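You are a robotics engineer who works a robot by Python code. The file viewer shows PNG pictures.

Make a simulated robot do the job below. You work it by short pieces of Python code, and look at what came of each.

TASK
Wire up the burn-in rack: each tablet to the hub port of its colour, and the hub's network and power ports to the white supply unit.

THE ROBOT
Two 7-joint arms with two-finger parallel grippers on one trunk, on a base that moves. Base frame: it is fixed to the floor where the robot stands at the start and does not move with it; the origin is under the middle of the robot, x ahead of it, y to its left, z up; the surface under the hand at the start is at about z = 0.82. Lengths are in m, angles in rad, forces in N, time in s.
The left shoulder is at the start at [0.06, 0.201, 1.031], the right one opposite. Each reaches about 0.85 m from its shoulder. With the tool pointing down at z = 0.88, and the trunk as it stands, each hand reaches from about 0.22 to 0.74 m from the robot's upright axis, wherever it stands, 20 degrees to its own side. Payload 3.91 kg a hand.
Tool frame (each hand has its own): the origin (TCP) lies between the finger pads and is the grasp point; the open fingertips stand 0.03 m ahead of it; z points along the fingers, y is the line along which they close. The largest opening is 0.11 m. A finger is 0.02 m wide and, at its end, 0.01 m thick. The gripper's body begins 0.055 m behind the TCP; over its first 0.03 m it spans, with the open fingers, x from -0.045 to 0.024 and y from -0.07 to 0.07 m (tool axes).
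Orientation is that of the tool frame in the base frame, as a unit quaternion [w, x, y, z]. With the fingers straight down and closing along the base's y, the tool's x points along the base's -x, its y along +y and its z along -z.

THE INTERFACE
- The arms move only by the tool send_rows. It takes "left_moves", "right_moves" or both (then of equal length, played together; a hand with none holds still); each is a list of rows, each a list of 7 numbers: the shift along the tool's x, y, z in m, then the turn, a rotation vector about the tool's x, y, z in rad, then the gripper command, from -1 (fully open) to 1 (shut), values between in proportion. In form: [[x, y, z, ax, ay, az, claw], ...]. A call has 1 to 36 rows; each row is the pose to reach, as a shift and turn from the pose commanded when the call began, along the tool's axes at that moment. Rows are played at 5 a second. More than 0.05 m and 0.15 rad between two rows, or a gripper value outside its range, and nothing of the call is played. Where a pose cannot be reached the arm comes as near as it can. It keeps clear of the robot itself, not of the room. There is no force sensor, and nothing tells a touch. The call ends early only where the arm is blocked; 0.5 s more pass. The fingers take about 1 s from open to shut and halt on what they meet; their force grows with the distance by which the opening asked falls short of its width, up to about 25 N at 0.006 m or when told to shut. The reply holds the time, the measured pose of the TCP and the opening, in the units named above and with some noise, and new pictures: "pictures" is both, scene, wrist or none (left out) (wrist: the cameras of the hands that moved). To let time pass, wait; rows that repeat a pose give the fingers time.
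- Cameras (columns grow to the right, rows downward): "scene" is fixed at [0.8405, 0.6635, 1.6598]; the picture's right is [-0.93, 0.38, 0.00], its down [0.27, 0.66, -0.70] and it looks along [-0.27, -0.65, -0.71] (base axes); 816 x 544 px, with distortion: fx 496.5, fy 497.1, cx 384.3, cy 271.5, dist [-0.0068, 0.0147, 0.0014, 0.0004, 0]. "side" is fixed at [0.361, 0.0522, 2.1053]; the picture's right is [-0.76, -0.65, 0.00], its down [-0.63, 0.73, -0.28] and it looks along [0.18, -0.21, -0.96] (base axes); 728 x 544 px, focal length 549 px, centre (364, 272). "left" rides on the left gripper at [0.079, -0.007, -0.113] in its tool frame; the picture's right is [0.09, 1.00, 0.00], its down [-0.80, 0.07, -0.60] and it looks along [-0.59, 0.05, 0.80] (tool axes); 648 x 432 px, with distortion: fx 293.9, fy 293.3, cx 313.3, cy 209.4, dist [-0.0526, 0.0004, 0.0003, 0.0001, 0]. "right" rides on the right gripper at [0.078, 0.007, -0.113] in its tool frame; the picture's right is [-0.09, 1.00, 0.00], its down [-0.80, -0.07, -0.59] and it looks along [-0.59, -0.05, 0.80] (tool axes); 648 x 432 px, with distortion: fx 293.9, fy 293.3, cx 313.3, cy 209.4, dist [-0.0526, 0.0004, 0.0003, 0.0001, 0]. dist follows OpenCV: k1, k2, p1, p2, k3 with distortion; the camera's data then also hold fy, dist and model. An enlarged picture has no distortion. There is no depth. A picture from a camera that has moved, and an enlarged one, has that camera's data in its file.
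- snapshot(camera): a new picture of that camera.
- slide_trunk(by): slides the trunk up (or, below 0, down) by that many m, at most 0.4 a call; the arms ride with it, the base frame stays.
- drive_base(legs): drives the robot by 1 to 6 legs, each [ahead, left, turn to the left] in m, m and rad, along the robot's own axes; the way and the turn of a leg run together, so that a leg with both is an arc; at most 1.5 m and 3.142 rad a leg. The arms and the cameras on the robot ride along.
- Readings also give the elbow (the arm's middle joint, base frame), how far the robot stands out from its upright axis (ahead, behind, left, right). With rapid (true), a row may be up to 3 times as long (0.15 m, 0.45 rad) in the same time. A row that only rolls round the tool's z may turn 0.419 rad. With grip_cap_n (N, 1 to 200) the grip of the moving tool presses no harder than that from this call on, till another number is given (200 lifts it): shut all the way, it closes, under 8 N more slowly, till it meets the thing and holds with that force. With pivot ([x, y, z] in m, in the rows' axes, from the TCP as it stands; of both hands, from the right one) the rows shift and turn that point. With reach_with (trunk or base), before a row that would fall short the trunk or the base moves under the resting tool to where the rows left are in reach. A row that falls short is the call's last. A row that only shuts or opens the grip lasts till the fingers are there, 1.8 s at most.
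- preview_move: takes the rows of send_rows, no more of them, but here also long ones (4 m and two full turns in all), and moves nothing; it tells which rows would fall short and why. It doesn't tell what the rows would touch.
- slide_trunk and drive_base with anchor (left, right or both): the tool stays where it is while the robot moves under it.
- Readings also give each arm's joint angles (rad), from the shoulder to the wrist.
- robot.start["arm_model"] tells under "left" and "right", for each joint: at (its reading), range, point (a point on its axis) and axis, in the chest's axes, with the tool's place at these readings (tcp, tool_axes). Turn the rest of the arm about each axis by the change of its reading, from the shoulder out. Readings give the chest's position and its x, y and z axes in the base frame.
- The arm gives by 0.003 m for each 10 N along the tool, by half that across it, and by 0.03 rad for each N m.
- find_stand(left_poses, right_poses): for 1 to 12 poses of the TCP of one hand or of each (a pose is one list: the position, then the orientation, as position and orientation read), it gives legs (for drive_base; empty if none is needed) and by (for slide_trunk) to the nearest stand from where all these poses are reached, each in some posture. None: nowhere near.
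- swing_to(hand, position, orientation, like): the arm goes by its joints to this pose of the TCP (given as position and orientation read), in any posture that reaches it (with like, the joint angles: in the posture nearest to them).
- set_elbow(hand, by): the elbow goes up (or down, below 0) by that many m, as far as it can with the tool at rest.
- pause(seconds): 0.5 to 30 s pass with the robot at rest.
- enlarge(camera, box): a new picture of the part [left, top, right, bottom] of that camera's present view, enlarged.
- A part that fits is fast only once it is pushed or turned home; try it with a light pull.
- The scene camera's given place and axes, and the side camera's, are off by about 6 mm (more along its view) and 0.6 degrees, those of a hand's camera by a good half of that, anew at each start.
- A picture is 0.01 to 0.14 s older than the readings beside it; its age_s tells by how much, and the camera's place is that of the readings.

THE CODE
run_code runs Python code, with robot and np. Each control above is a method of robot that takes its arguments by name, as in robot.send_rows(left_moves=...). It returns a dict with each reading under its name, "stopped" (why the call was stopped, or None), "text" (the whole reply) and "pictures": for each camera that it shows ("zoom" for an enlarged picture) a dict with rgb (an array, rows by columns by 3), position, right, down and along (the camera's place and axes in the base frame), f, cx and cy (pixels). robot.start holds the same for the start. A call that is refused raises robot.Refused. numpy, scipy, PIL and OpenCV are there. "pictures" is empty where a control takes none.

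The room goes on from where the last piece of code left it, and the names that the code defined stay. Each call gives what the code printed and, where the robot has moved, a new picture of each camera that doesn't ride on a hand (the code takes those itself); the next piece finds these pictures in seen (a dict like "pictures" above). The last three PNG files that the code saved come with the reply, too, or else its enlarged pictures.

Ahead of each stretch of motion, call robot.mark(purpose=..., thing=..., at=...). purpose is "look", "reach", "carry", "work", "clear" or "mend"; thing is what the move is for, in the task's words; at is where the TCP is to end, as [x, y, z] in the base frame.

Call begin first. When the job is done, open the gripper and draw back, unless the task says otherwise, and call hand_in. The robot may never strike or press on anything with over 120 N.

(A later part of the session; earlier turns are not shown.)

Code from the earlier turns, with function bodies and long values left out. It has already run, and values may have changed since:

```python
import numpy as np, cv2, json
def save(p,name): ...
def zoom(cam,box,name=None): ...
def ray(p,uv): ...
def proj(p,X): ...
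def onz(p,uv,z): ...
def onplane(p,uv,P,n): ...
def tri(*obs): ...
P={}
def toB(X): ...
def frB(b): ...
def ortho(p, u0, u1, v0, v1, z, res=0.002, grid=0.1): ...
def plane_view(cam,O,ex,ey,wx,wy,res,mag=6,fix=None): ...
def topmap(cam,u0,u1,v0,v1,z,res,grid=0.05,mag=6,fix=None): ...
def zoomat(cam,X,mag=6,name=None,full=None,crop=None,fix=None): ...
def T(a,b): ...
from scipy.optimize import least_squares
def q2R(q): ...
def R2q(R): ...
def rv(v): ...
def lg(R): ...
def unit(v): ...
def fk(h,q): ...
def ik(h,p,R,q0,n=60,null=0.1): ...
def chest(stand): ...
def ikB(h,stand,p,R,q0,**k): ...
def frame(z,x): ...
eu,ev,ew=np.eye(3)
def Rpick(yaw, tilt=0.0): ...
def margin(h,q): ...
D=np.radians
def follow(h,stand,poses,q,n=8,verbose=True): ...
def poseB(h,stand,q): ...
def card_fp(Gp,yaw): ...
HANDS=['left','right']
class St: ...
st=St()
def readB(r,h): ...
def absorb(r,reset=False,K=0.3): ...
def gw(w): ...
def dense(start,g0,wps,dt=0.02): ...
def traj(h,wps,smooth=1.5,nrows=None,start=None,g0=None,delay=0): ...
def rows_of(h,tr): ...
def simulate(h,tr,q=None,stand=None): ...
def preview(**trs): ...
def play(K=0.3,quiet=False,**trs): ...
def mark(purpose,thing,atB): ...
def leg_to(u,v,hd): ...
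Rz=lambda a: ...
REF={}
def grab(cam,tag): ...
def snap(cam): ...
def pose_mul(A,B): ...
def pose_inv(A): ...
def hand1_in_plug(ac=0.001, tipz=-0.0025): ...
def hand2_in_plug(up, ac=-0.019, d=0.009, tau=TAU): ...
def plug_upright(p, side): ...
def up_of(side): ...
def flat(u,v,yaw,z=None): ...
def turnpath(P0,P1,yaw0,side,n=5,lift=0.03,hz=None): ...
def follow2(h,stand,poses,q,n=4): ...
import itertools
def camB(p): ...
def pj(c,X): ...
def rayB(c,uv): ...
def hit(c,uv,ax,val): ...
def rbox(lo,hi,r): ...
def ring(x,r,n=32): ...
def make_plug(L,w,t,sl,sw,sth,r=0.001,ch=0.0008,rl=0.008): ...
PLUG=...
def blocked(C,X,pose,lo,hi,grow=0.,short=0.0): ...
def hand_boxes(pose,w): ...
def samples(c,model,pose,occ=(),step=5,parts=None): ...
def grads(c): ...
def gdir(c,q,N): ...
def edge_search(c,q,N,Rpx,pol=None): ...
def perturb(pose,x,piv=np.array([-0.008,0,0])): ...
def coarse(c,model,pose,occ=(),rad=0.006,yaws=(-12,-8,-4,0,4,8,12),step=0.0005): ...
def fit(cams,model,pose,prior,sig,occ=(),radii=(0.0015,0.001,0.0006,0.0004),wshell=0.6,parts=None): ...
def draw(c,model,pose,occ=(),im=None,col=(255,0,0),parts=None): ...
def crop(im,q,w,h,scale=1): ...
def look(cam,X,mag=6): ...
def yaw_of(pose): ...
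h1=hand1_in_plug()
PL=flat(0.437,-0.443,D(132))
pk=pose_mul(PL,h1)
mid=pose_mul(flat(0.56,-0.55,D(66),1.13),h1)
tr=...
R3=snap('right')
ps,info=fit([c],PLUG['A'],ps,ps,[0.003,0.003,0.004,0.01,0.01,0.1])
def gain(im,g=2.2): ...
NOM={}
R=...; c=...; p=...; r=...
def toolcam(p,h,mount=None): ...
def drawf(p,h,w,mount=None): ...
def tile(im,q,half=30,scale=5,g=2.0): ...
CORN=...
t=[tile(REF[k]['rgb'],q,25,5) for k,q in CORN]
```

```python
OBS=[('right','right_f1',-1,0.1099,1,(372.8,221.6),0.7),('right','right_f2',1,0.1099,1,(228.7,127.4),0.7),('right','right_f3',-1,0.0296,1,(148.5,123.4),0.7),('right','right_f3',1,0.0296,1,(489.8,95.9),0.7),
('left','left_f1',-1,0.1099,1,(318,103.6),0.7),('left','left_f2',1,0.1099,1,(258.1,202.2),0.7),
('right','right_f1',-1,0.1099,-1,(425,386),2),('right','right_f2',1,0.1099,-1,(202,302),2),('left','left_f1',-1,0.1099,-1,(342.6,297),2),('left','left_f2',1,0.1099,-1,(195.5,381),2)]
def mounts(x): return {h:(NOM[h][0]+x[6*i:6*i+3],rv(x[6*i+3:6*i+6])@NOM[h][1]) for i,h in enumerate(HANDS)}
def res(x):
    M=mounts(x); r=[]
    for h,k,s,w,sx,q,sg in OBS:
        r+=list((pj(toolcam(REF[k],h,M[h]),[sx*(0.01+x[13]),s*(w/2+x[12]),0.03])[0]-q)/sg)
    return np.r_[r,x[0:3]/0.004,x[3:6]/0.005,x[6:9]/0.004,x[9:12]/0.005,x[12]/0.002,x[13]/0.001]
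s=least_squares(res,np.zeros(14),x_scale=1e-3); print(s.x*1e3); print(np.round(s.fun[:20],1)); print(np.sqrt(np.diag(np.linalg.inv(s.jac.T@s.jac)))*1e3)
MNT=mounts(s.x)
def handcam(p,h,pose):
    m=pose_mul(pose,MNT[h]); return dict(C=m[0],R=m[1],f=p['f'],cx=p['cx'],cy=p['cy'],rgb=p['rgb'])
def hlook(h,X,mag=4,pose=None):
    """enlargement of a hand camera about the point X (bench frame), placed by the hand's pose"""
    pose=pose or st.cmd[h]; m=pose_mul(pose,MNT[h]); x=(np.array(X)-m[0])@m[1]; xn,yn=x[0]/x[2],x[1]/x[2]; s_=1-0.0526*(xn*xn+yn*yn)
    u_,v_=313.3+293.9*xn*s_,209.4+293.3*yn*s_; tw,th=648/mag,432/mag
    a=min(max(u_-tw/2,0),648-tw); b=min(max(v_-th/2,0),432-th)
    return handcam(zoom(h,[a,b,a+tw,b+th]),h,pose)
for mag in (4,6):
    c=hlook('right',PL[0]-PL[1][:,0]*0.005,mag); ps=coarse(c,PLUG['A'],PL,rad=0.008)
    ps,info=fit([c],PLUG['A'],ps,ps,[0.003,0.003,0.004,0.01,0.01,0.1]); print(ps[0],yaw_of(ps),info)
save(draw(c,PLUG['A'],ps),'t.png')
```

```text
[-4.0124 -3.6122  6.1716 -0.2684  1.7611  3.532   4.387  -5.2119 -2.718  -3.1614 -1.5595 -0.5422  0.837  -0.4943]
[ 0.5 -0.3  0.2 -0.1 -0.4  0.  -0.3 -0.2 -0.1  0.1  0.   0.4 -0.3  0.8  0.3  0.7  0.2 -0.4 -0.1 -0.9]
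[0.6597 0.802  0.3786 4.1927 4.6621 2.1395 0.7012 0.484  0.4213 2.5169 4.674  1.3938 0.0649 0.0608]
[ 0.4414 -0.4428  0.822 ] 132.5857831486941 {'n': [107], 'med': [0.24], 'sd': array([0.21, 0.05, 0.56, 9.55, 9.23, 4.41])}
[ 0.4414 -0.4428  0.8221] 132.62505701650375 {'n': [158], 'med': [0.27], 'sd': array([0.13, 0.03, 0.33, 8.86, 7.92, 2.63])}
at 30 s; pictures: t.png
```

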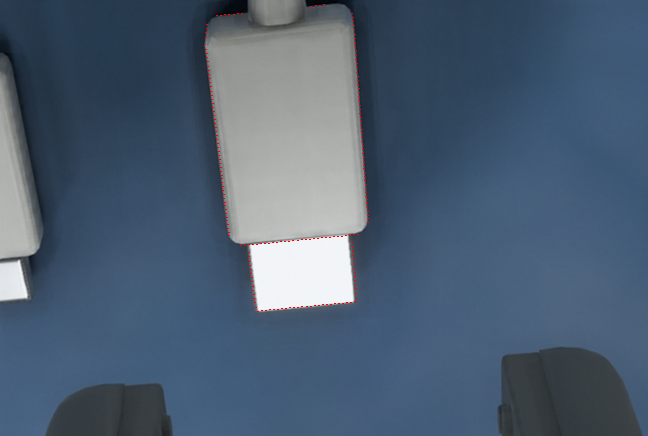

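```python
ZT=0.818
PLW=(np.r_[ps[0][:2],ZT+0.004],rv([0,0,D(yaw_of(ps))]))
h1=hand1_in_plug(0.001,-0.0022); pk=pose_mul(PLW,h1)
mark('reach','USB cable for the purple tablet, hub plug',pk[0])
play(K=0,right=traj('right',[(pk[0]+[0,0,0.02],pk[1],None,0.6),(pk[0],pk[1],None,0.3)]))
occ=hand_boxes(st.cmd['right'],st.w['right'])
c=hlook('right',PLW[0]-PLW[1][:,0]*0.006,5); p2,info=fit([c],PLUG['A'],PLW,PLW,[0.002,0.002,0.003,0.01,0.01,0.05],occ)
print(p2[0],yaw_of(p2),info,'in tool',pose_mul(pose_inv(st.cmd['right']),p2)[0])
im1=draw(c,PLUG['A'],p2,occ)
rel=pose_mul(pose_inv(st.cmd['right']),p2)[0]
assert abs(rel[1])<0.003 and abs(rel[0]-0.001)<0.002
p,R=st.cmd['right']; play(K=0,right=[(p,R,1.0)])
occ=hand_boxes(st.cmd['right'],st.w['right'])
c=hlook('right',PLW[0]-PLW[1][:,0]*0.006,5); p3,info=fit([c],PLUG['A'],p2,p2,[0.002,0.002,0.003,0.03,0.03,0.05],occ)
print(p3[0],yaw_of(p3),info,'in tool',pose_mul(pose_inv(st.cmd['right']),p3)[0])
save(np.hstack([im1,draw(c,PLUG['A'],p3,occ)]),'t.png')
```

```text
t=31.0 right at [ 0.44   -0.4432  0.8494] err mm [-0.7 -1.1 -0.4] mrad [0.5 1.9 2.2] w 0.0296 q [ 0.5   0.05  0.57  2.28 -0.48  0.91 -1.93]
[ 0.441  -0.4422  0.8228] 132.23953704960854 {'n': [160], 'med': [0.24], 'sd': array([0.13, 0.03, 0.25, 8.25, 6.63, 2.57])} in tool [ 0.0003 -0.0001  0.027 ]
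t=31.8 right at [ 0.4412 -0.444   0.8493] err mm [ 0.6 -1.9 -0.5] mrad [0.  0.  2.2] w 0.0152 q [ 0.5   0.05  0.57  2.28 -0.48  0.91 -1.93]
[ 0.441  -0.4423  0.8221] 132.1662220213063 {'n': [124], 'med': [0.36], 'sd': array([ 0.16,  0.07,  0.32, 14.08,  9.18,  4.54])} in tool [ 0.0003 -0.0001  0.0277]
at 32 s; pictures: scene, side, t.png
```

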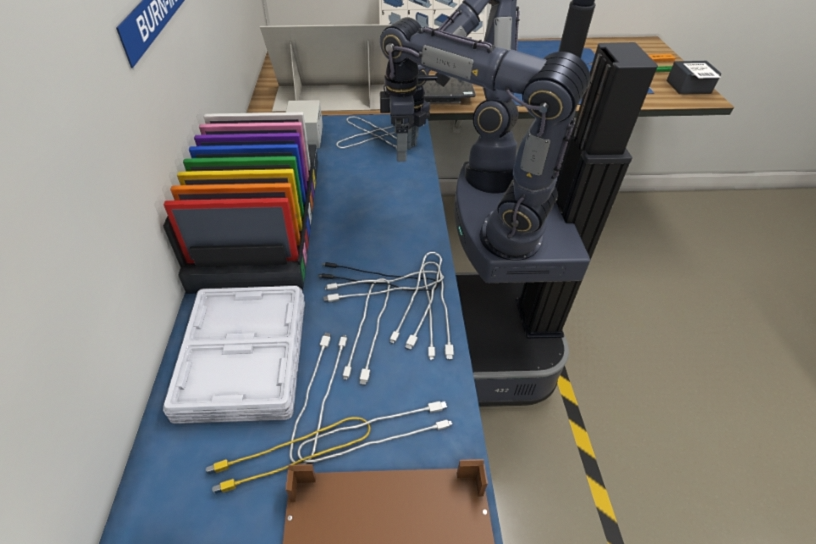

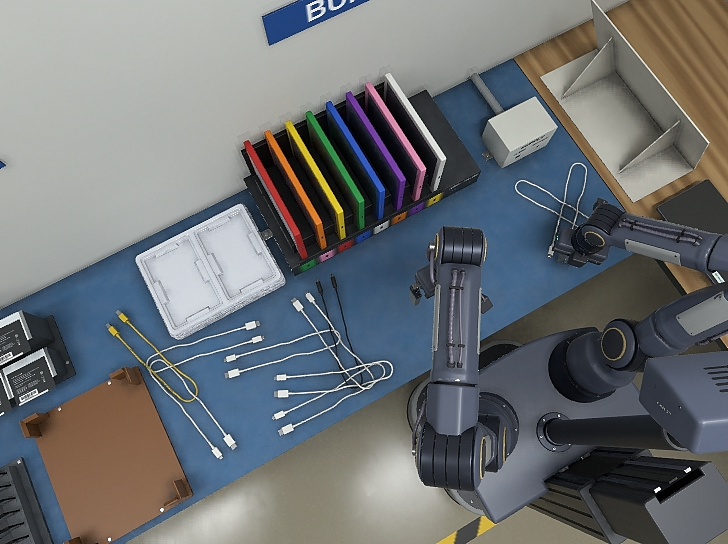

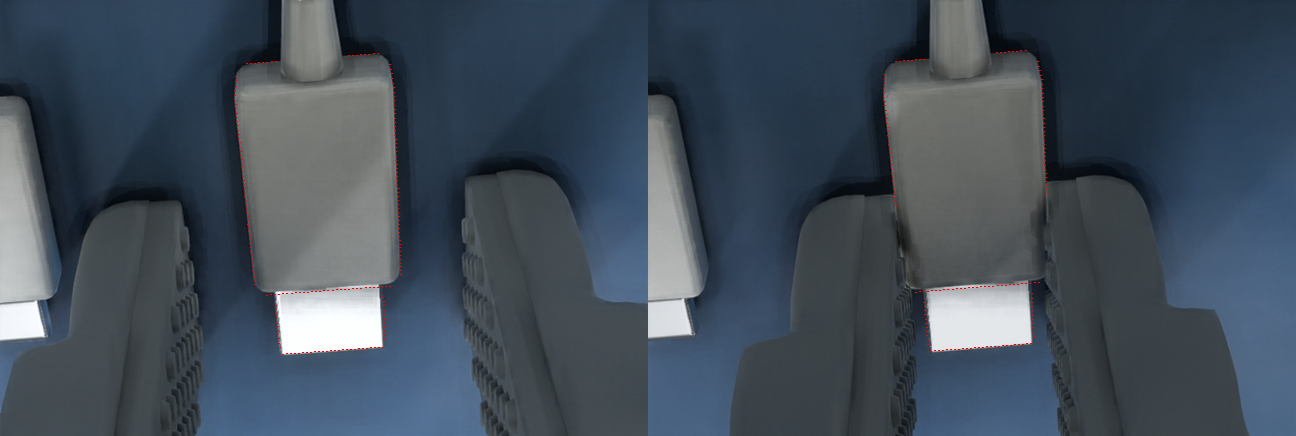

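```python
def inhand_clean(h,ps):   # plug in the tool frame, squared to the pads (picker)
    rel=pose_mul(pose_inv(st.cmd[h]),ps); return (np.array([rel[0][0],0,rel[0][2]]),pose_inv(hand1_in_plug())[1])
st.held={'right':inhand_clean('right',p3)}
def turnwps(h,yaw0,H,side,r0=0.15,n=6,lift=0.025,sp=1.0):
    hp=pose_inv(st.held[h]); P0=pose_mul(st.cmd[h],st.held[h])[0]; out=[]
    for s in np.linspace(0,1,n+1):
        p=P0+(H[0]-P0)*s; z0=P0[2]+lift; p[2]=z0+(H[0][2]-z0)*min(1,s*1.8)
        roll=-side*np.pi/2*np.clip((s-r0)/(1-r0),0,1)
        w=pose_mul((p,rv([0,0,yaw0*(1-s)])@rv([roll,0,0])),hp); out.append((w[0],w[1],None,0.5 if s==0 else sp))
    return out
H=plug_upright([0.60,-0.236,0.925],-1); h2=hand2_in_plug(up_of(-1)); T2=pose_mul(H,h2)
trR=traj('right',turnwps('right',D(132.4),H,-1))
trL=traj('left',[(T2[0]-T2[1][:,2]*0.07,T2[1],gw(0.03)),(T2[0]-T2[1][:,2]*0.035,T2[1],gw(0.03),0.6)],nrows=len(trR)-6,delay=8)
print(simulate('right',trR),simulate('left',trL)); print(preview(right=trR,left=trL))
```

```text
{'rows': 24, 'err': np.float64(0.0), 'margin': np.float64(0.29), 'dq': np.float64(0.2), 'q': array([ 0.61,  0.8 ,  0.65,  1.8 ,  0.92,  1.05, -0.73])} {'rows': 26, 'err': np.float64(0.0), 'margin': np.float64(0.37), 'dq': np.float64(0.07), 'q': array([-0.81,  0.4 ,  0.04,  1.81, -0.78,  0.98,  1.22])}
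every row is in reach
at 32 s; pictures: scene, side
```

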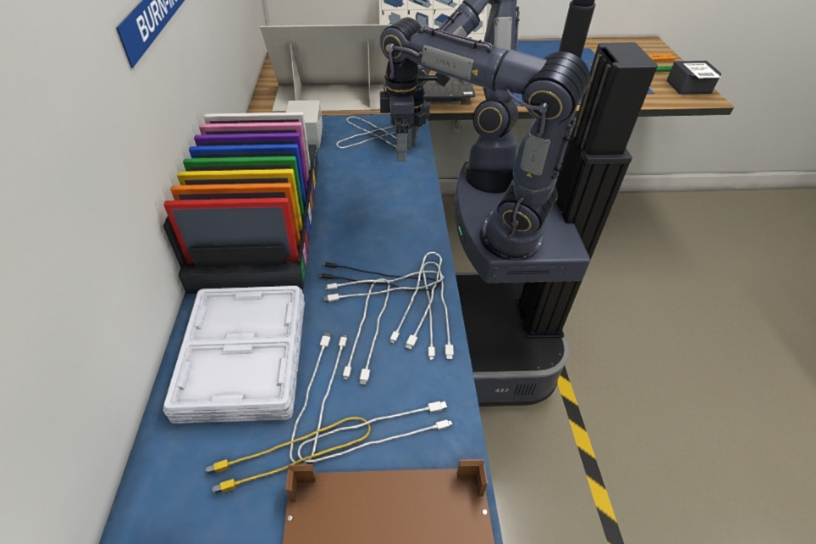

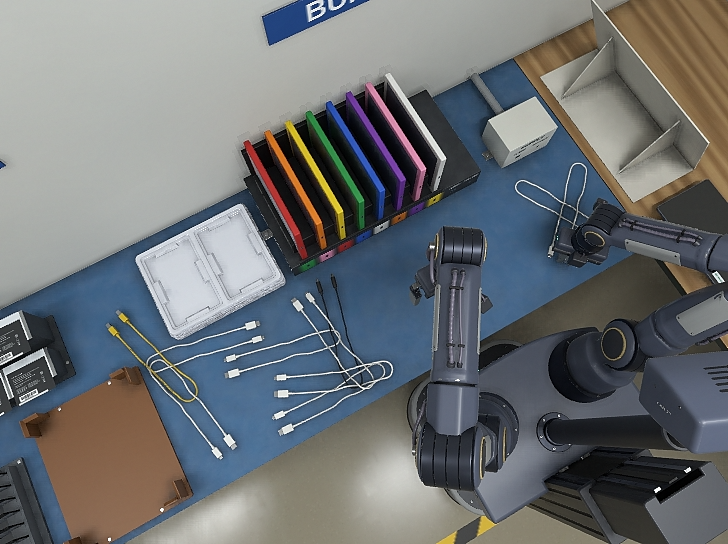

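```python
def hand_parts(w):
    B=[(lo,hi) for _,lo,hi in hand_boxes(None,w)]
    B.append(([-0.012,-w/2-0.016,-0.07],[0.012,w/2+0.016,-0.045]))
    B.append(([-0.042,-0.042,-0.19],[0.042,0.042,-0.10])); B.append(([-0.052,-0.052,-0.26],[0.052,0.052,-0.16]))
    B.append(([0.04,-0.02,-0.15],[0.108,0.02,-0.10]))
    return [(np.array(a),np.array(b)) for a,b in B]
def hand_pts(pose,w,n=4):
    g=np.array([v for v in itertools.product(np.linspace(0,1,n),repeat=3) if 0 in v or 1 in v])
    return np.vstack([lo+(hi-lo)*g for lo,hi in hand_parts(w)])@pose[1].T+pose[0]
def boxdist(X,pose,lo,hi):
    x=(X-pose[0])@pose[1]; return np.linalg.norm(np.maximum(np.maximum(np.array(lo)-x,x-np.array(hi)),0),axis=1).min()
I3=(np.zeros(3),np.eye(3))
WORLD={'hub':([0.7155,-0.363,0.8],[0.97,0.152,0.89]),'tablets':([0.72,-0.245,0.88],[0.97,0.12,1.05]),'supply':([0.7155,-0.576,0.8],[0.81,-0.438,0.915]),
 'trays':([0.70,0.18,0.8],[0.95,0.48,0.87]),'fixture':([0.375,0.565,0.8],[0.70,0.84,0.875]),'card':([0.475,-0.88,0.8],[0.905,-0.685,1.09]),'batteries':([0.74,0.69,0.8],[0.92,0.95,0.90])}
def gwidth(h,g): return max((1-g)/2*0.11,0.006)
def clearance(**trs):
    n=max(len(t) for t in trs.values()); out={}
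    for i in range(n):
        S={h:(trs[h][min(i,len(trs[h])-1)] if h in trs else st.cmd[h]+(st.grip[h],)) for h in HANDS}
        X={h:hand_pts(S[h][:2],gwidth(h,S[h][2])) for h in HANDS}
        d={'hands':min(boxdist(X[a],S[b][:2],lo,hi) for a,b in [HANDS,HANDS[::-1]] for lo,hi in hand_parts(gwidth(b,S[b][2])))}
        for h in trs:
            d[h[0]+':table']=X[h][:,2].min()-ZT
            for k,(lo,hi) in WORLD.items(): d[h[0]+':'+k]=boxdist(X[h],I3,lo,hi)
        for k,v in d.items():
            if k not in out or v<out[k][0]: out[k]=(round(float(v),4),i)
    return {k:v for k,v in out.items() if v[0]<0.03}
print(clearance(right=trR,left=trL))
mark('carry','USB cable for the yellow tablet, hub plug',trR[-1][0])
play(K=0.2,right=trR,left=trL)
Hn=pose_mul(st.cmd['right'],st.held['right'])
occ=hand_boxes(st.cmd['right'],st.w['right'])+hand_boxes(st.cmd['left'],st.w['left'])
cR=hlook('right',Hn[0]-eu*0.006,4); cL=hlook('left',Hn[0]-eu*0.006,5)
save(np.hstack([snap('left')['rgb'],snap('right')['rgb']]),'lr.png')
save(np.hstack([draw(cL,PLUG['A'],Hn,occ),draw(cR,PLUG['A'],Hn,occ)]),'t.png')
```

```text
{'hands': (0.0148, 25), 'r:table': (0.0084, 0), 'r:supply': (0.0187, 20)}
t=38.2 right at [ 0.5994 -0.2656  0.9251] err mm [-0.9 -1.9  0.1] mrad [ 1.9 -2.5 -0.4] w 0.0152 q [ 0.61  0.8   0.65  1.8   0.93  1.05 -0.74]
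t=38.2 left at [ 0.5512 -0.2366  0.9733] err mm [-1.8 -0.6 -0.2] mrad [ 4.1 -2.1  0.4] w 0.0306 q [-0.82  0.39  0.05  1.81 -0.78  0.99  1.23]
at 38 s; pictures: scene, side, lr.png, t.png
```

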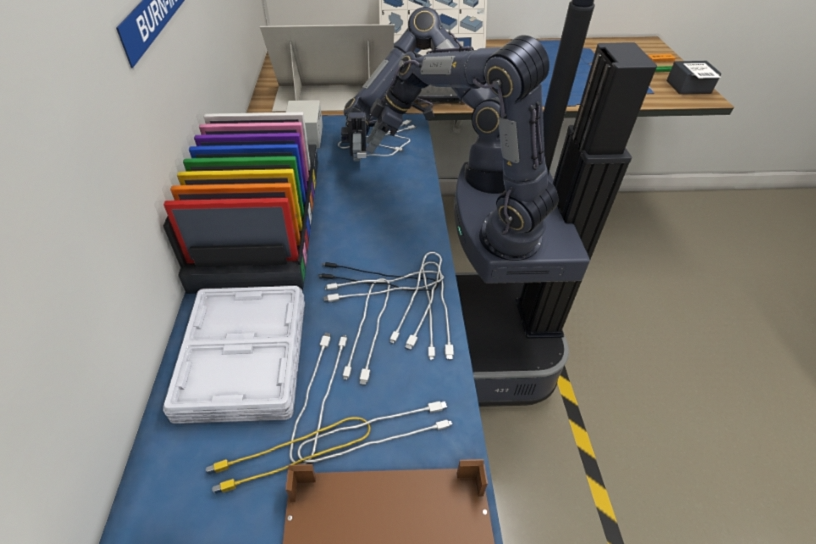

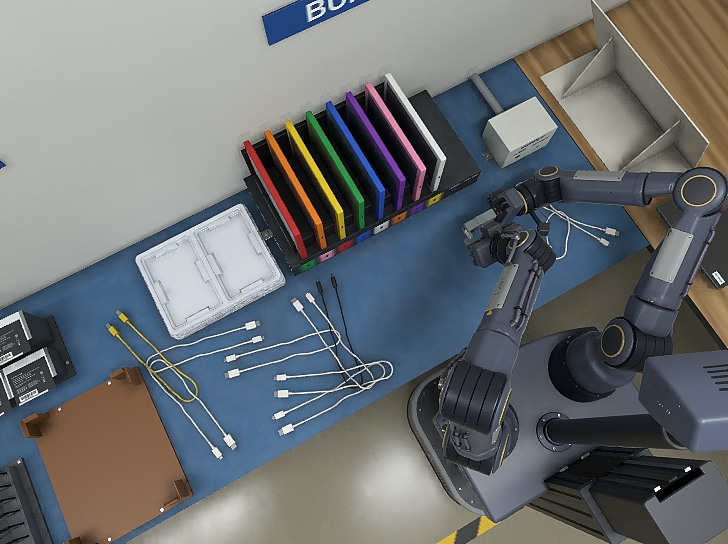

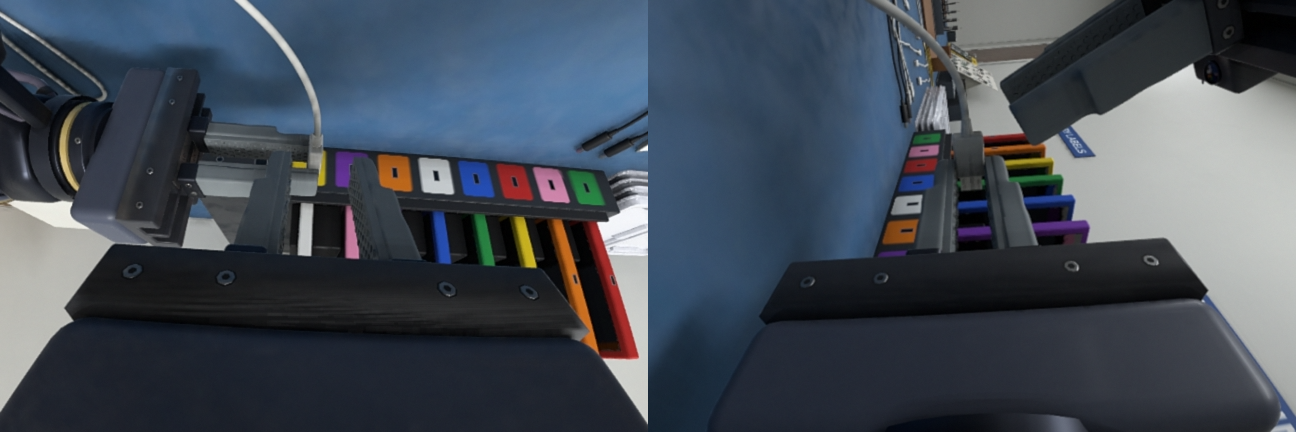

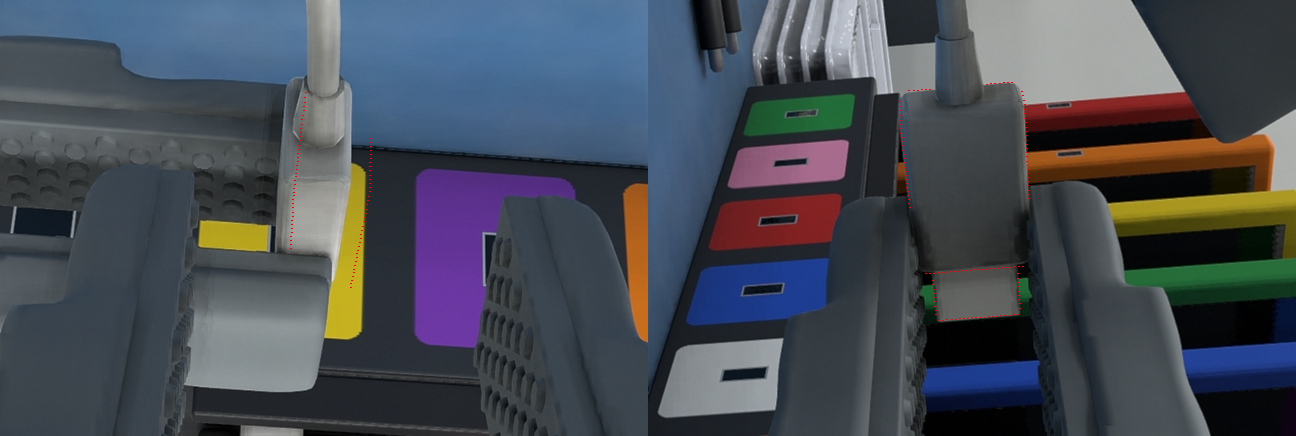

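```python
def hubpics(h,vs,z=0.847,mag=4,u=0.7155): return [hlook(h,[u,v,z],mag) for v in vs]
HL=hubpics('left',[-0.29,-0.16,-0.05,0.06]); HR=hubpics('right',[0.06,-0.08])
HL_pose=st.cmd['left']; HR_pose=st.cmd['right']
def rectify(cams,O,ex,ey,wx,wy,res):
    XX,YY=np.meshgrid(np.arange(-wx/2,wx/2,res),np.arange(-wy/2,wy/2,res)); X=np.array(O)+XX.reshape(-1,1)*ex+YY.reshape(-1,1)*ey; out=np.zeros(XX.shape+(3,),np.uint8)
    for c in cams:
        q=pj(c,X).astype(np.float32); h,w=c['rgb'].shape[:2]; m=((q[:,0]>0)&(q[:,0]<w-1)&(q[:,1]>0)&(q[:,1]<h-1)).reshape(XX.shape)
        out[m]=cv2.remap(c['rgb'],q[:,0].reshape(XX.shape),q[:,1].reshape(XX.shape),cv2.INTER_LINEAR)[m]
    return out
a=rectify(HL,[0.7155,-0.01,0.85],-ev,-ew,0.32,0.08,0.00025); b=rectify(HR,[0.7155,-0.01,0.85],-ev,-ew,0.32,0.08,0.00025)
save(np.vstack([a,b]),'t.png')
c=hlook('left',[0.7155,-0.136,0.847],10); save(c['rgb'],'t2.png')
```

```text
at 38 s; pictures: t.png, t2.png
```

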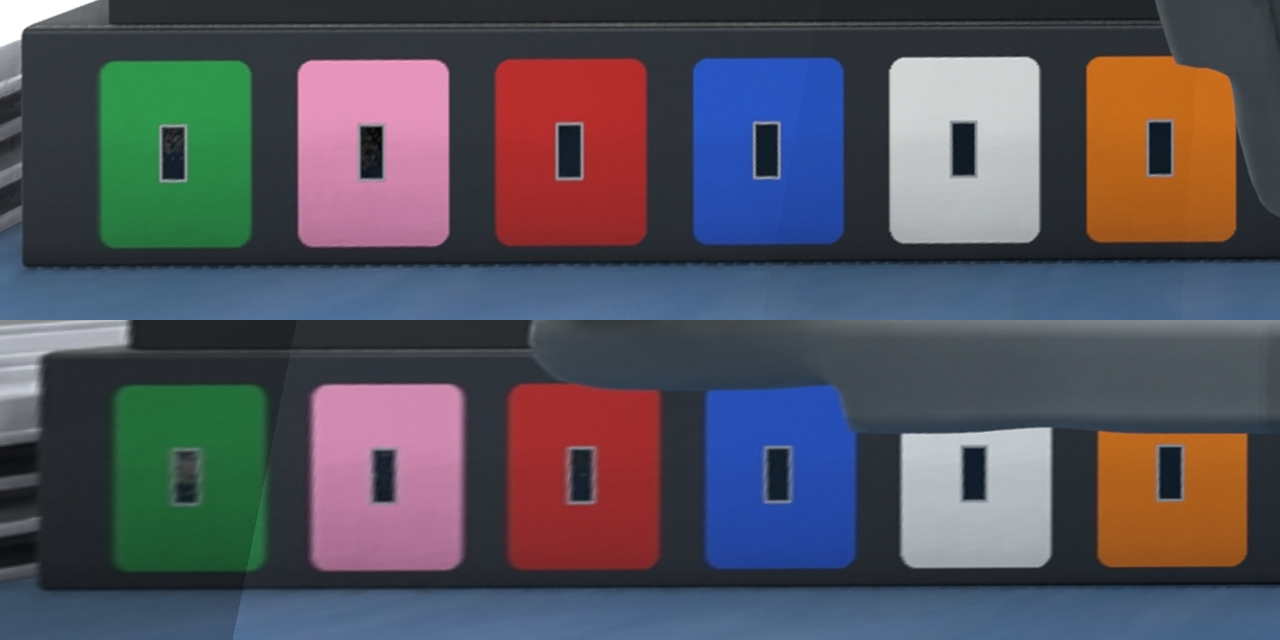

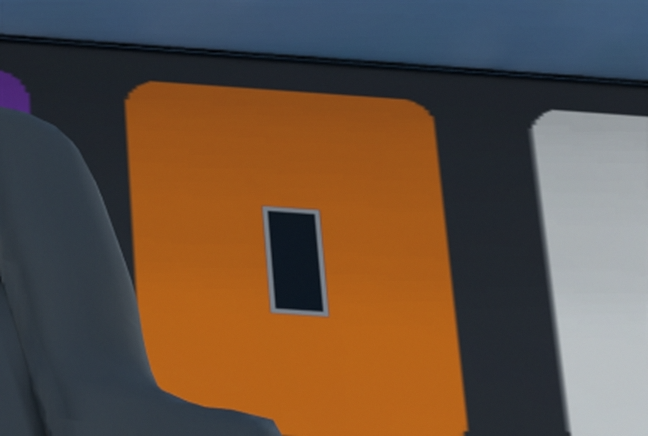

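```python
HUB=dict(u=0.7195,v0=0.1165,z=0.849,pitch=0.05,lw=0.038,lh=0.047,pw=0.0057,ph=0.0132,raise_=0.0004,yaw=0.,lz=0.,lv=0.)
def rect_samples(cen,w,h,inset,n,pol,tag):
    X=[];T=[]
    for s in (-1,1):
        for t in np.linspace(-1,1,n[1]): X.append([0,s*w/2,t*(h/2-inset)]); T.append([0,s,0])
        for t in np.linspace(-1,1,n[0]): X.append([0,t*(w/2-inset),s*h/2]); T.append([0,0,s])
    return np.array(X)+cen,np.array(T,float),np.full(len(X),pol),[tag]*len(X)
def hub_samples(Hb,ks=range(8)):
    out=[]
    for k in ks:
        v=Hb['v0']-k*Hb['pitch']
        out.append(rect_samples(np.array([0,v+Hb['lv'],Hb['z']+Hb['lz']]),Hb['lw'],Hb['lh'],0.006,(6,8),-1,'label'))
        out.append(rect_samples(np.array([-Hb['raise_'],v,Hb['z']]),Hb['pw'],Hb['ph'],0.0012,(3,6),1,'port'))
    X=np.vstack([o[0] for o in out]); X[:,0]+=Hb['u']-Hb['yaw']*(X[:,1]+0.06)
    return X,np.vstack([o[1] for o in out]),np.concatenate([o[2] for o in out]),np.concatenate([o[3] for o in out])
def moved(c,x,piv):   # camera moved by x (bench axes), turning about piv
    R=rv(x[3:6]); d=dict(c); d['C']=piv+x[:3]+R@(c['C']-piv); d['R']=R@c['R']; return d
def seg_measure(c,X,O,pol,Rm,occ=(),tags=None,minpx=2.):
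    q=pj(c,X); Tn=np.cross(eu,O); t2=pj(c,X+Tn*1e-3)-q; N=np.stack([t2[:,1],-t2[:,0]],1); N/=np.linalg.norm(N,axis=1)[:,None]
    o2=pj(c,X+O*1e-3)-q; N*=np.sign((N*o2).sum(1))[:,None]; h,w=c['rgb'].shape[:2]
    ok=(q[:,0]>6)&(q[:,0]<w-7)&(q[:,1]>6)&(q[:,1]<h-7)&(((X-c['C'])@c['R'])[:,2]>0.02)
    for ps,lo,hi in occ: ok&=~blocked(c['C'],X,ps,lo,hi,0.0012)
    i=np.where(ok)[0]
    if not len(i): return i,N[i],q[i],np.zeros(0)
    grads(c); Rpx=max(minpx,Rm*c['f']/np.median(np.linalg.norm(X[i]-c['C'],axis=1)))
    t,m=edge_search(c,q[i],N[i],Rpx,pol[i]); g=m>2.0
    return i[g],N[i][g],(q[i]+N[i]*t[:,None])[g],np.minimum(1,m[g]/8)
def rob(r,s=0.7): return np.sign(r)*np.sqrt(np.log1p((r/s)**2))*s
keys=['u','v0','z','yaw','lw','lh','pw','ph','raise_','lz','lv','pitch']; ksig=[0.01,0.01,0.01,0.02,0.002,0.002,0.001,0.001,0.001,0.001,0.0003,0.0002]
occ=hand_boxes(st.cmd['right'],st.w['right'])+hand_boxes(st.cmd['left'],st.w['left'])
groups=[(HL,HL_pose),(HR,HR_pose)]
def unpack(x):
    Hb=dict(HUB)
    for k,d in zip(keys,x): Hb[k]+=d
    return Hb,[x[len(keys)+6*i:len(keys)+6*i+6] for i in range(len(groups))]
def tip(pose): return pose[0]+pose[1][:,2]*0.03
x=np.zeros(len(keys)+12)
for Rm in (0.005,0.003,0.0015,0.0008,0.0005):
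    Hb,dx=unpack(x); X,O,pol,tags=hub_samples(Hb); data=[]
    for gi,(cs,pose) in enumerate(groups):
        for c in cs:
            grads(c); i,N,Q,w=seg_measure(moved(c,dx[gi],tip(pose)),X,O,pol,Rm,occ)
            if Rm>0.002: w=w*(tags[i]=='label')
            data.append((gi,c,i,N,Q,w))
    def res(x):
        Hb,dx=unpack(x); X=hub_samples(Hb)[0]
        r=np.concatenate([((pj(moved(c,dx[gi],tip(groups[gi][1])),X[i])-Q)*N).sum(1)*w for gi,c,i,N,Q,w in data])
        return np.r_[rob(r/(1.0 if Rm<0.002 else 4)),x[:len(keys)]/ksig,np.concatenate([d/np.array([0.0012]*3+[0.006]*3) for d in dx])]
    s=least_squares(res,x,x_scale=1e-3); x=s.x; print(Rm,len(s.fun),np.median(np.abs(s.fun)))
Hb,dx=unpack(x); print({k:round(v,5) for k,v in Hb.items()}); print(np.array(dx)*1e3); print(np.sqrt(np.diag(np.linalg.inv(s.jac.T@s.jac)))*1e3)
```

```text
0.005 606 0.020131352748520487
0.003 797 0.021580232923387295
0.0015 799 0.16692663046380302
0.0008 798 0.2169519973467085
0.0005 798 0.23508615611808292
{'u': np.float64(0.72069), 'v0': np.float64(0.11253), 'z': np.float64(0.84999), 'pitch': np.float64(0.0499), 'lw': np.float64(0.03809), 'lh': np.float64(0.04748), 'pw': np.float64(0.00548), 'ph': np.float64(0.01313), 'raise_': np.float64(0.00037), 'yaw': np.float64(0.0056), 'lz': np.float64(-0.00049), 'lv': np.float64(-9e-05)}
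[[-0.3351  0.8316  0.4638  1.1714  1.0961 -0.953 ]
 [ 0.3219 -0.7758 -0.4751  2.2075 -2.1032  1.3408]]
[1.4354 1.8759 1.0304 4.2135 0.1464 0.1924 0.0673 0.0991 0.0943 0.0727 0.0905 0.1788 0.9719 0.9262 0.9094 0.5557 2.5058 4.1972 0.9715 0.933  0.9084 0.8818
 3.1649 4.1752]
at 38 s; pictures: none, as the robot has not moved
```

```python
HUB.update({k:float(v) for k,v in Hb.items()}); HUB['pitch']=0.0499
def movedpose(pose,x,piv): R=rv(x[3:6]); return (piv+x[:3]+R@(pose[0]-piv),R@pose[1])
TL=movedpose(HL_pose,dx[0],tip(HL_pose)); TR=movedpose(HR_pose,dx[1],tip(HR_pose))
def recam(c,h,pose): d=dict(c); d['C'],d['R']=pose_mul(pose,MNT[h]); return d
cL2,cR2=recam(cL,'left',TL),recam(cR,'right',TR)
Hn=pose_mul(TR,st.held['right']); occ=hand_boxes(TR,st.w['right'])+hand_boxes(TL,st.w['left'])
ps,info=fit([cL2,cR2],PLUG['A'],Hn,Hn,[0.002,0.0005,0.002,0.01,0.04,0.01],occ,radii=(0.0015,0.001,0.0006,0.0004))
rel=pose_mul(pose_inv(TR),ps); print(ps[0],info,'in right tool',rel[0],lg(Hn[1].T@ps[1]))
def wire(im,c,pose,lo,hi,col=(0,255,0)):
    cs=np.array(list(itertools.product(*zip(lo,hi))))@pose[1].T+pose[0]; q=pj(c,cs)
    for i in range(8):
        for b in (1,2,4):
            if not i&b: cv2.line(im,tuple(np.round(q[i]).astype(int).tolist()),tuple(np.round(q[i|b]).astype(int).tolist()),col,1)
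    return im
a=draw(cL2,PLUG['A'],ps,occ); b=draw(cR2,PLUG['A'],ps,occ)
for s_ in (-1,1):
    y=sorted([s_*st.w['right']/2,s_*(st.w['right']/2+0.01)]); wire(a,cL2,TR,[-0.01,y[0],0.01],[0.01,y[1],0.03])
    y=sorted([s_*st.w['left']/2,s_*(st.w['left']/2+0.01)]); wire(b,cR2,TL,[-0.01,y[0],0.01],[0.01,y[1],0.03])
save(np.hstack([a,b]),'t.png')
```

```text
[ 0.6001 -0.2376  0.9246] {'n': [62, 84], 'med': [0.21, 0.19], 'sd': array([0.07, 0.04, 0.03, 4.13, 3.04, 4.04])} in right tool [0.0004 0.     0.0272] [-0.0063  0.0044  0.0038]
at 38 s; pictures: t.png
```

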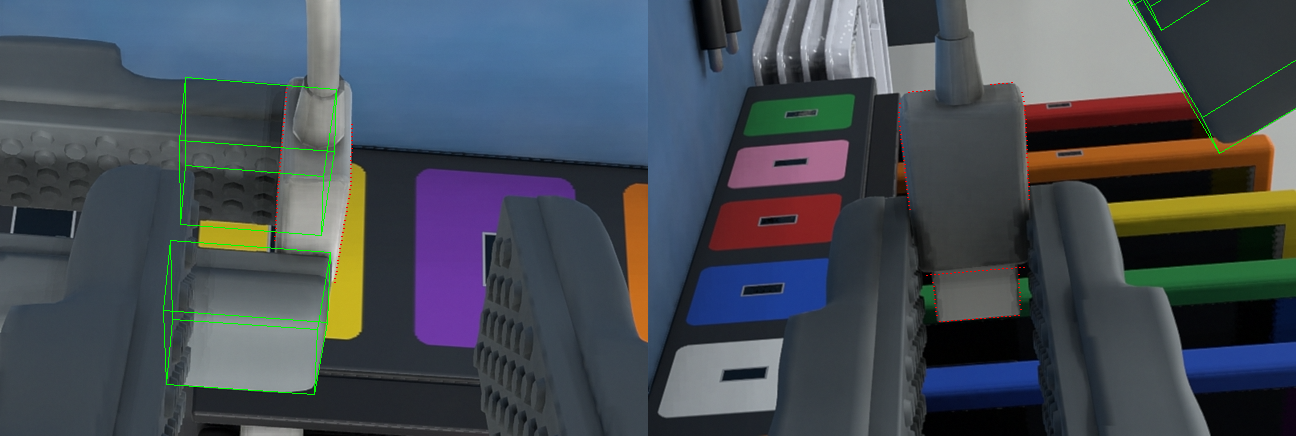

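```python
st.plugged=[]   # occluder boxes of plugs that sit in ports
def native(h,pose,X):
    m=pose_mul(pose,MNT[h]); x=(np.atleast_2d(X)-m[0])@m[1]; z=np.maximum(x[:,2],1e-3); xn,yn=x[:,0]/z,x[:,1]/z; r2=np.minimum(xn*xn+yn*yn,4); s_=1-0.0526*r2
    return np.stack([313.3+293.9*xn*s_,209.4+293.3*yn*s_],1),(x[:,2]>0.03)&(r2<3)
def all_occ(T=None):
    T=T or st.cmd; return sum([hand_boxes(T[h],st.w[h]) for h in HANDS],[])+st.plugged
def cover(h,X,mag=3.5,nmax=4,occ=()):
    pose=st.cmd[h]; q,ok=native(h,pose,X); C=pose_mul(pose,MNT[h])[0]; ok&=(q[:,0]>4)&(q[:,0]<644)&(q[:,1]>4)&(q[:,1]<428)
    for ps,lo,hi in occ: ok&=~blocked(C,X,ps,lo,hi,0.001)
    q=q[ok]; tw,th=648/mag,432/mag; out=[]
    while len(q)>12 and len(out)<nmax:
        best=None
        for a in np.linspace(0,648-tw,30):
            for b in np.linspace(0,432-th,24):
                m=(q[:,0]>a+5)&(q[:,0]<a+tw-5)&(q[:,1]>b+5)&(q[:,1]<b+th-5)
                if best is None or m.sum()>best[0]: best=(m.sum(),a,b,m)
        if best[0]<10: break
        out.append(handcam(zoom(h,[best[1],best[2],best[1]+tw,best[2]+th]),h,pose)); q=q[~best[3]]
    return out
def scene_samples(): return hub_samples(HUB)
def localize(h,feat=None,cams=None,verbose=True,sig=(0.002,0.005),radii=(0.004,0.0025,0.0012,0.0007,0.0005)):
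    X,O,pol,tags=feat or scene_samples(); occ=all_occ(); pose=st.cmd[h]; cams=cams or cover(h,X,occ=occ); x=np.zeros(6); pv=tip(pose)
    for Rm in radii:
        data=[]
        for c in cams:
            grads(c); i,N,Q,w=seg_measure(moved(c,x,pv),X,O,pol,Rm,occ)
            if Rm>0.002: w=w*(tags[i]!='port')
            if len(i): data.append((c,i,N,Q,w))
        def res(x):
            r=np.concatenate([((pj(moved(c,x,pv),X[i])-Q)*N).sum(1)*w for c,i,N,Q,w in data])
            return np.r_[rob(r/(1.0 if Rm<0.002 else 4)),x/np.array([sig[0]]*3+[sig[1]]*3)]
        s=least_squares(res,x,x_scale=1e-3); x=s.x
    sd=np.sqrt(np.diag(np.linalg.inv(s.jac.T@s.jac)))
    if verbose: print(' loc',h,'n',len(s.fun)-6,'med %.2f'%np.median(np.abs(s.fun[:-6])),'dx',np.round(x*1e3,2),'sd',np.round(sd*1e3,2))
    st.loccams=[moved(c,x,pv) for c in cams]
    return movedpose(pose,x,pv)
def to_cmd(h,Ttrue,target):   # command pose that puts the tool at target (hub frame)
    return pose_mul(pose_mul(st.cmd[h],pose_inv(Ttrue)),target)
Hs=(ps[0],pose_mul(TR,st.held['right'])[1])
T2=to_cmd('left',TL,pose_mul(Hs,h2)); print(T2[0],lg(T2[1]@st.cmd['left'][1].T))
mark('carry','USB cable for the yellow tablet, hub plug',T2[0])
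play(K=0,left=traj('left',[(T2[0]-T2[1][:,2]*0.02,T2[1],None,0.5),(T2[0],T2[1],None,0.3)]))
a=hlook('left',Hs[0]-eu*0.008,5); b=hlook('right',Hs[0]-eu*0.008,4)
save(np.hstack([a['rgb'],b['rgb']]),'t.png')
```

```text
[ 0.5709 -0.2386  0.9422] [ 0.0006 -0.0033  0.0021]
t=39.4 left at [ 0.5686 -0.2386  0.9433] err mm [-2.2 -0.   1.1] mrad [ 0.8  1.3 -2.4] w 0.0306 q [-0.79  0.46  0.02  1.82 -0.83  0.9   1.26]
at 39 s; pictures: scene, side, t.png
```

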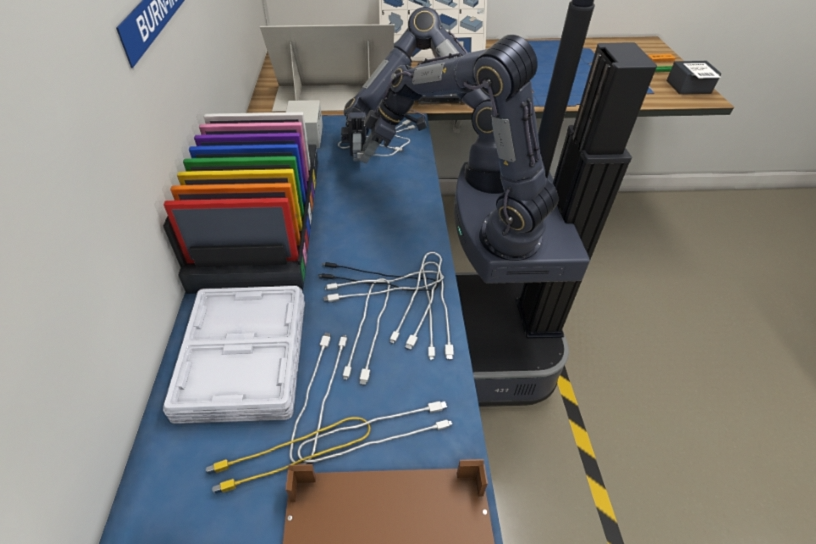

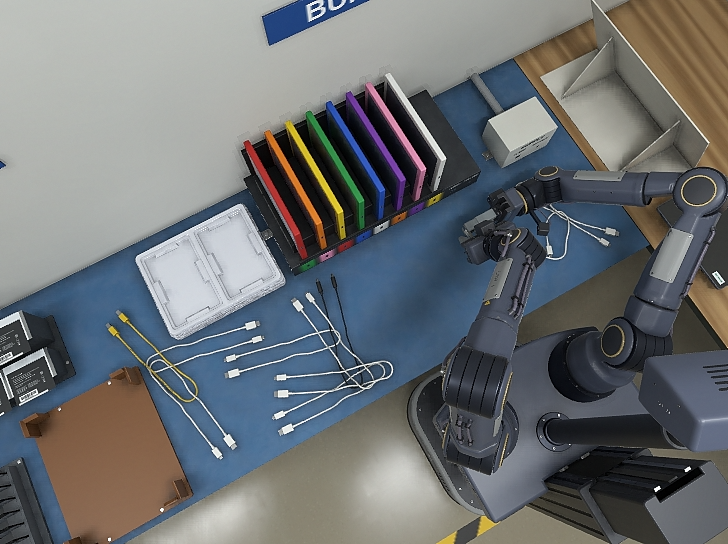

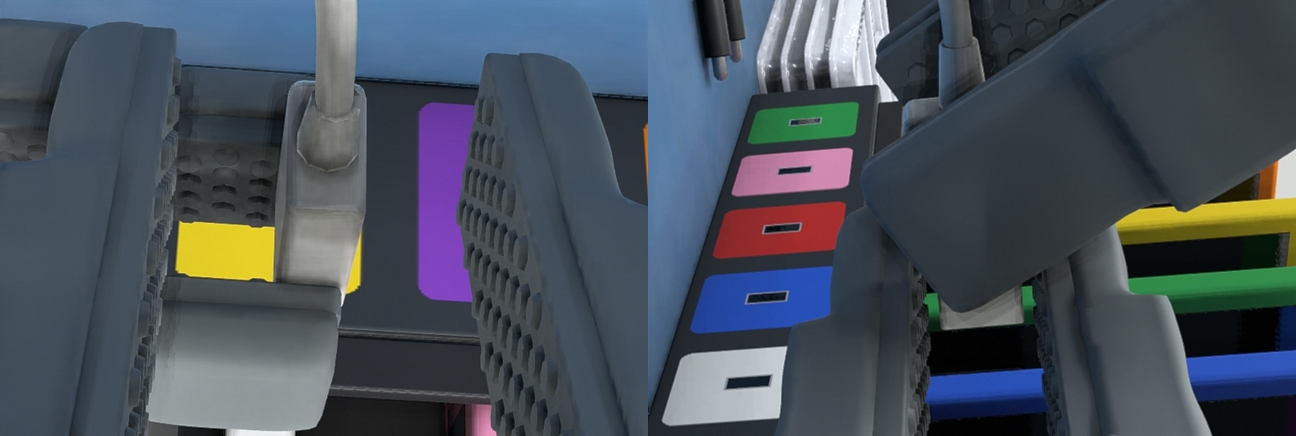

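```python
p,R=st.cmd['left']; play(K=0,left=[(p,R,1.0)])
p,R=st.cmd['right']; play(K=0,right=[(p,R,gw(0.03))])
TL=localize('left'); TR=localize('right')
occ=all_occ({'left':TL,'right':TR})
cL=recam(hlook('left',Hs[0]-eu*0.008,6),'left',TL); cR=recam(hlook('right',Hs[0]-eu*0.002,6),'right',TR)
pr=pose_mul(TL,pose_inv(h2))
ps,info=fit([cL,cR],PLUG['A'],pr,pr,[0.002,0.002,0.0005,0.01,0.01,0.03],occ)
rel=pose_mul(pose_inv(TL),ps); print(ps[0],info,'in left tool',rel[0],'nominal',pose_inv(h2)[0],lg(pr[1].T@ps[1]))
save(np.hstack([draw(cL,PLUG['A'],ps,occ),draw(cR,PLUG['A'],ps,occ)]),'t.png')
```

```text
t=40.2 left at [ 0.5687 -0.2384  0.9437] err mm [-2.2  0.1  1.5] mrad [ 2.3  3.5 -1.9] w 0.0069 q [-0.79  0.46  0.02  1.82 -0.83  0.9   1.26]
t=41.3 right at [ 0.6001 -0.2639  0.9247] err mm [-0.   0.1 -0.3] mrad [ 1.5 -2.  -0.3] w 0.0301 q [ 0.61  0.8   0.65  1.8   0.93  1.05 -0.74]
 loc left n 471 med 0.24 dx [-1.95  1.29  0.56  1.24  5.2  -2.72] sd [0.42 0.08 0.32 0.57 1.92 0.83]
 loc right n 112 med 0.21 dx [ 0.21 -0.45  0.14  2.92 -1.04  0.65] sd [1.19 1.37 0.78 1.35 3.92 2.16]
[ 0.5996 -0.2374  0.9246] {'n': [10, 92], 'med': [0.33, 0.53], 'sd': array([0.08, 0.05, 0.09, 9.  , 8.12, 5.77])} in left tool [-0.0174 -0.0001  0.0311] nominal [-0.0165  0.      0.0305] [-0.0018 -0.0158  0.0094]
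at 41 s; pictures: scene, side, t.png
```

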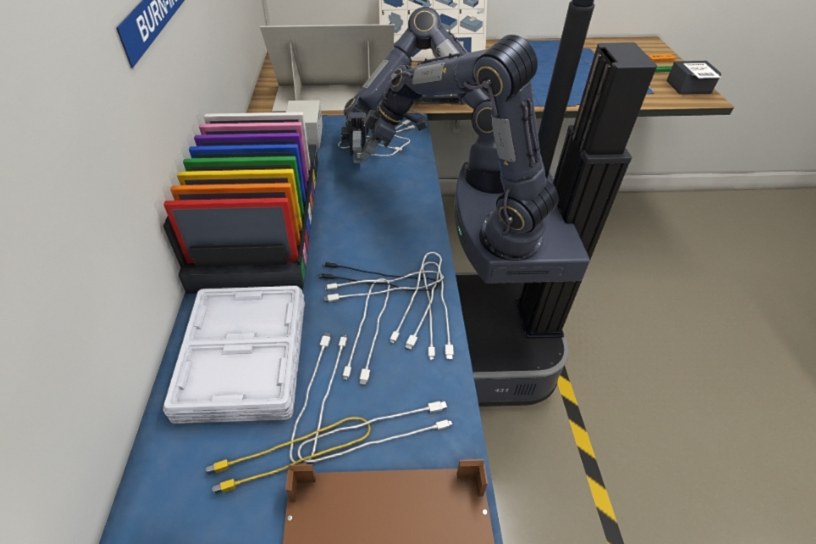

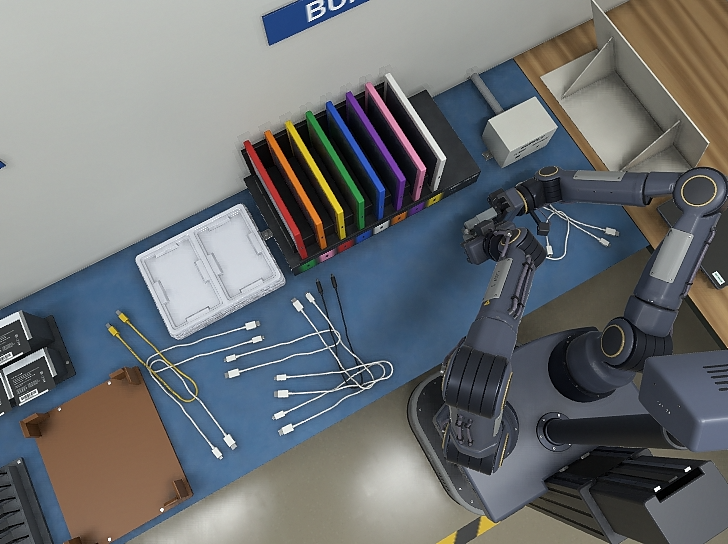

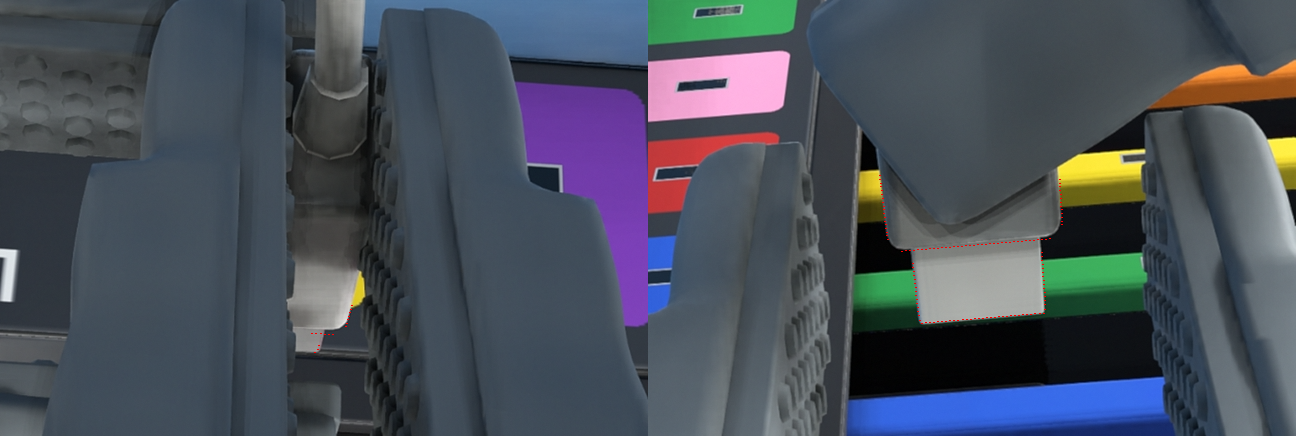

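```python
st.held={'left':(np.array([rel[0][0],0,rel[0][2]]),pose_inv(h2)[1])}
FIX={'scene':np.zeros(6),'side':np.zeros(6)}; FPIV=np.array([0.72,-0.06,0.85])
def flook(cam,X,mag=6):
    """enlargement of a fixed camera about X, with its corrected place"""
    x=FIX[cam]; X0=FPIV+rv(x[3:]).T@(np.array(X)-FPIV-x[:3]); c=look(cam,X0,mag); return moved(c,x,FPIV)
def port_pose(k,side,depth=0.):
    v=HUB['v0']-k*HUB['pitch']; Hh=plug_upright([HUB['u']-HUB['yaw']*(v+0.06),v,HUB['z']],side); R=rv([0,0,HUB['yaw']])@Hh[1]
    return (Hh[0]+R[:,0]*depth,R)
X,O,pol,tags=hub_samples(HUB)
for cam,x0 in [('side',[0.005,0,-0.006,0,0,0]),('scene',[0.005,0,-0.006,0,0,0])]:
    cs=[look(cam,[0.715,v,0.857]) for v in (0.06,-0.15)]; x=np.array(x0,float)
    x[:3]=port_pose(2,1)[0]-toB(P['hub red']); x[3]=0.028
    for Rm in (0.003,0.002,0.0012,0.0008):
        data=[]
        for c in cs:
            grads(c); i,N,Q,w=seg_measure(moved(c,x,FPIV),X,O,pol,Rm,all_occ()); data.append((c,i,N,Q,w*np.where(tags[i]=='port',0.3,1)))
        f=lambda x: np.r_[rob(np.concatenate([((pj(moved(c,x,FPIV),X[i])-Q)*N).sum(1)*w for c,i,N,Q,w in data])),x/np.array([0.015]*3+[0.012]*3)]
        s=least_squares(f,x,x_scale=1e-3); x=s.x
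    print(cam,x*1e3,np.sqrt(np.diag(np.linalg.inv(s.jac.T@s.jac)))*1e3,np.median(np.abs(s.fun))); FIX[cam]=x
    im=[]
    for c in cs:
        a=c['rgb'].copy()
        for q in pj(moved(c,x,FPIV),X):
            if 0<=q[0]<a.shape[1]-1 and 0<=q[1]<a.shape[0]-1: a[int(round(q[1])),int(round(q[0]))]=(255,0,0) if cam=='scene' else (0,255,255)
        im.append(a if cam=='side' else cv2.resize(a[:,300:520],None,fx=2,fy=1,interpolation=cv2.INTER_NEAREST))
    save(np.hstack(im),cam+'.png')
```

```text
side [ 5.1044 -0.1741 -6.3413  1.1331 -1.2699 -1.1997] [0.2546 0.1501 0.8058 2.6585 1.581  0.8604] 0.0794482655422489
scene [  5.9666  -5.621  -12.42     6.9331  -4.0621   3.3478] [1.0078 5.7518 4.7628 5.1374 1.6281 1.0466] 0.12510317140759175
at 41 s; pictures: side.png, scene.png
```

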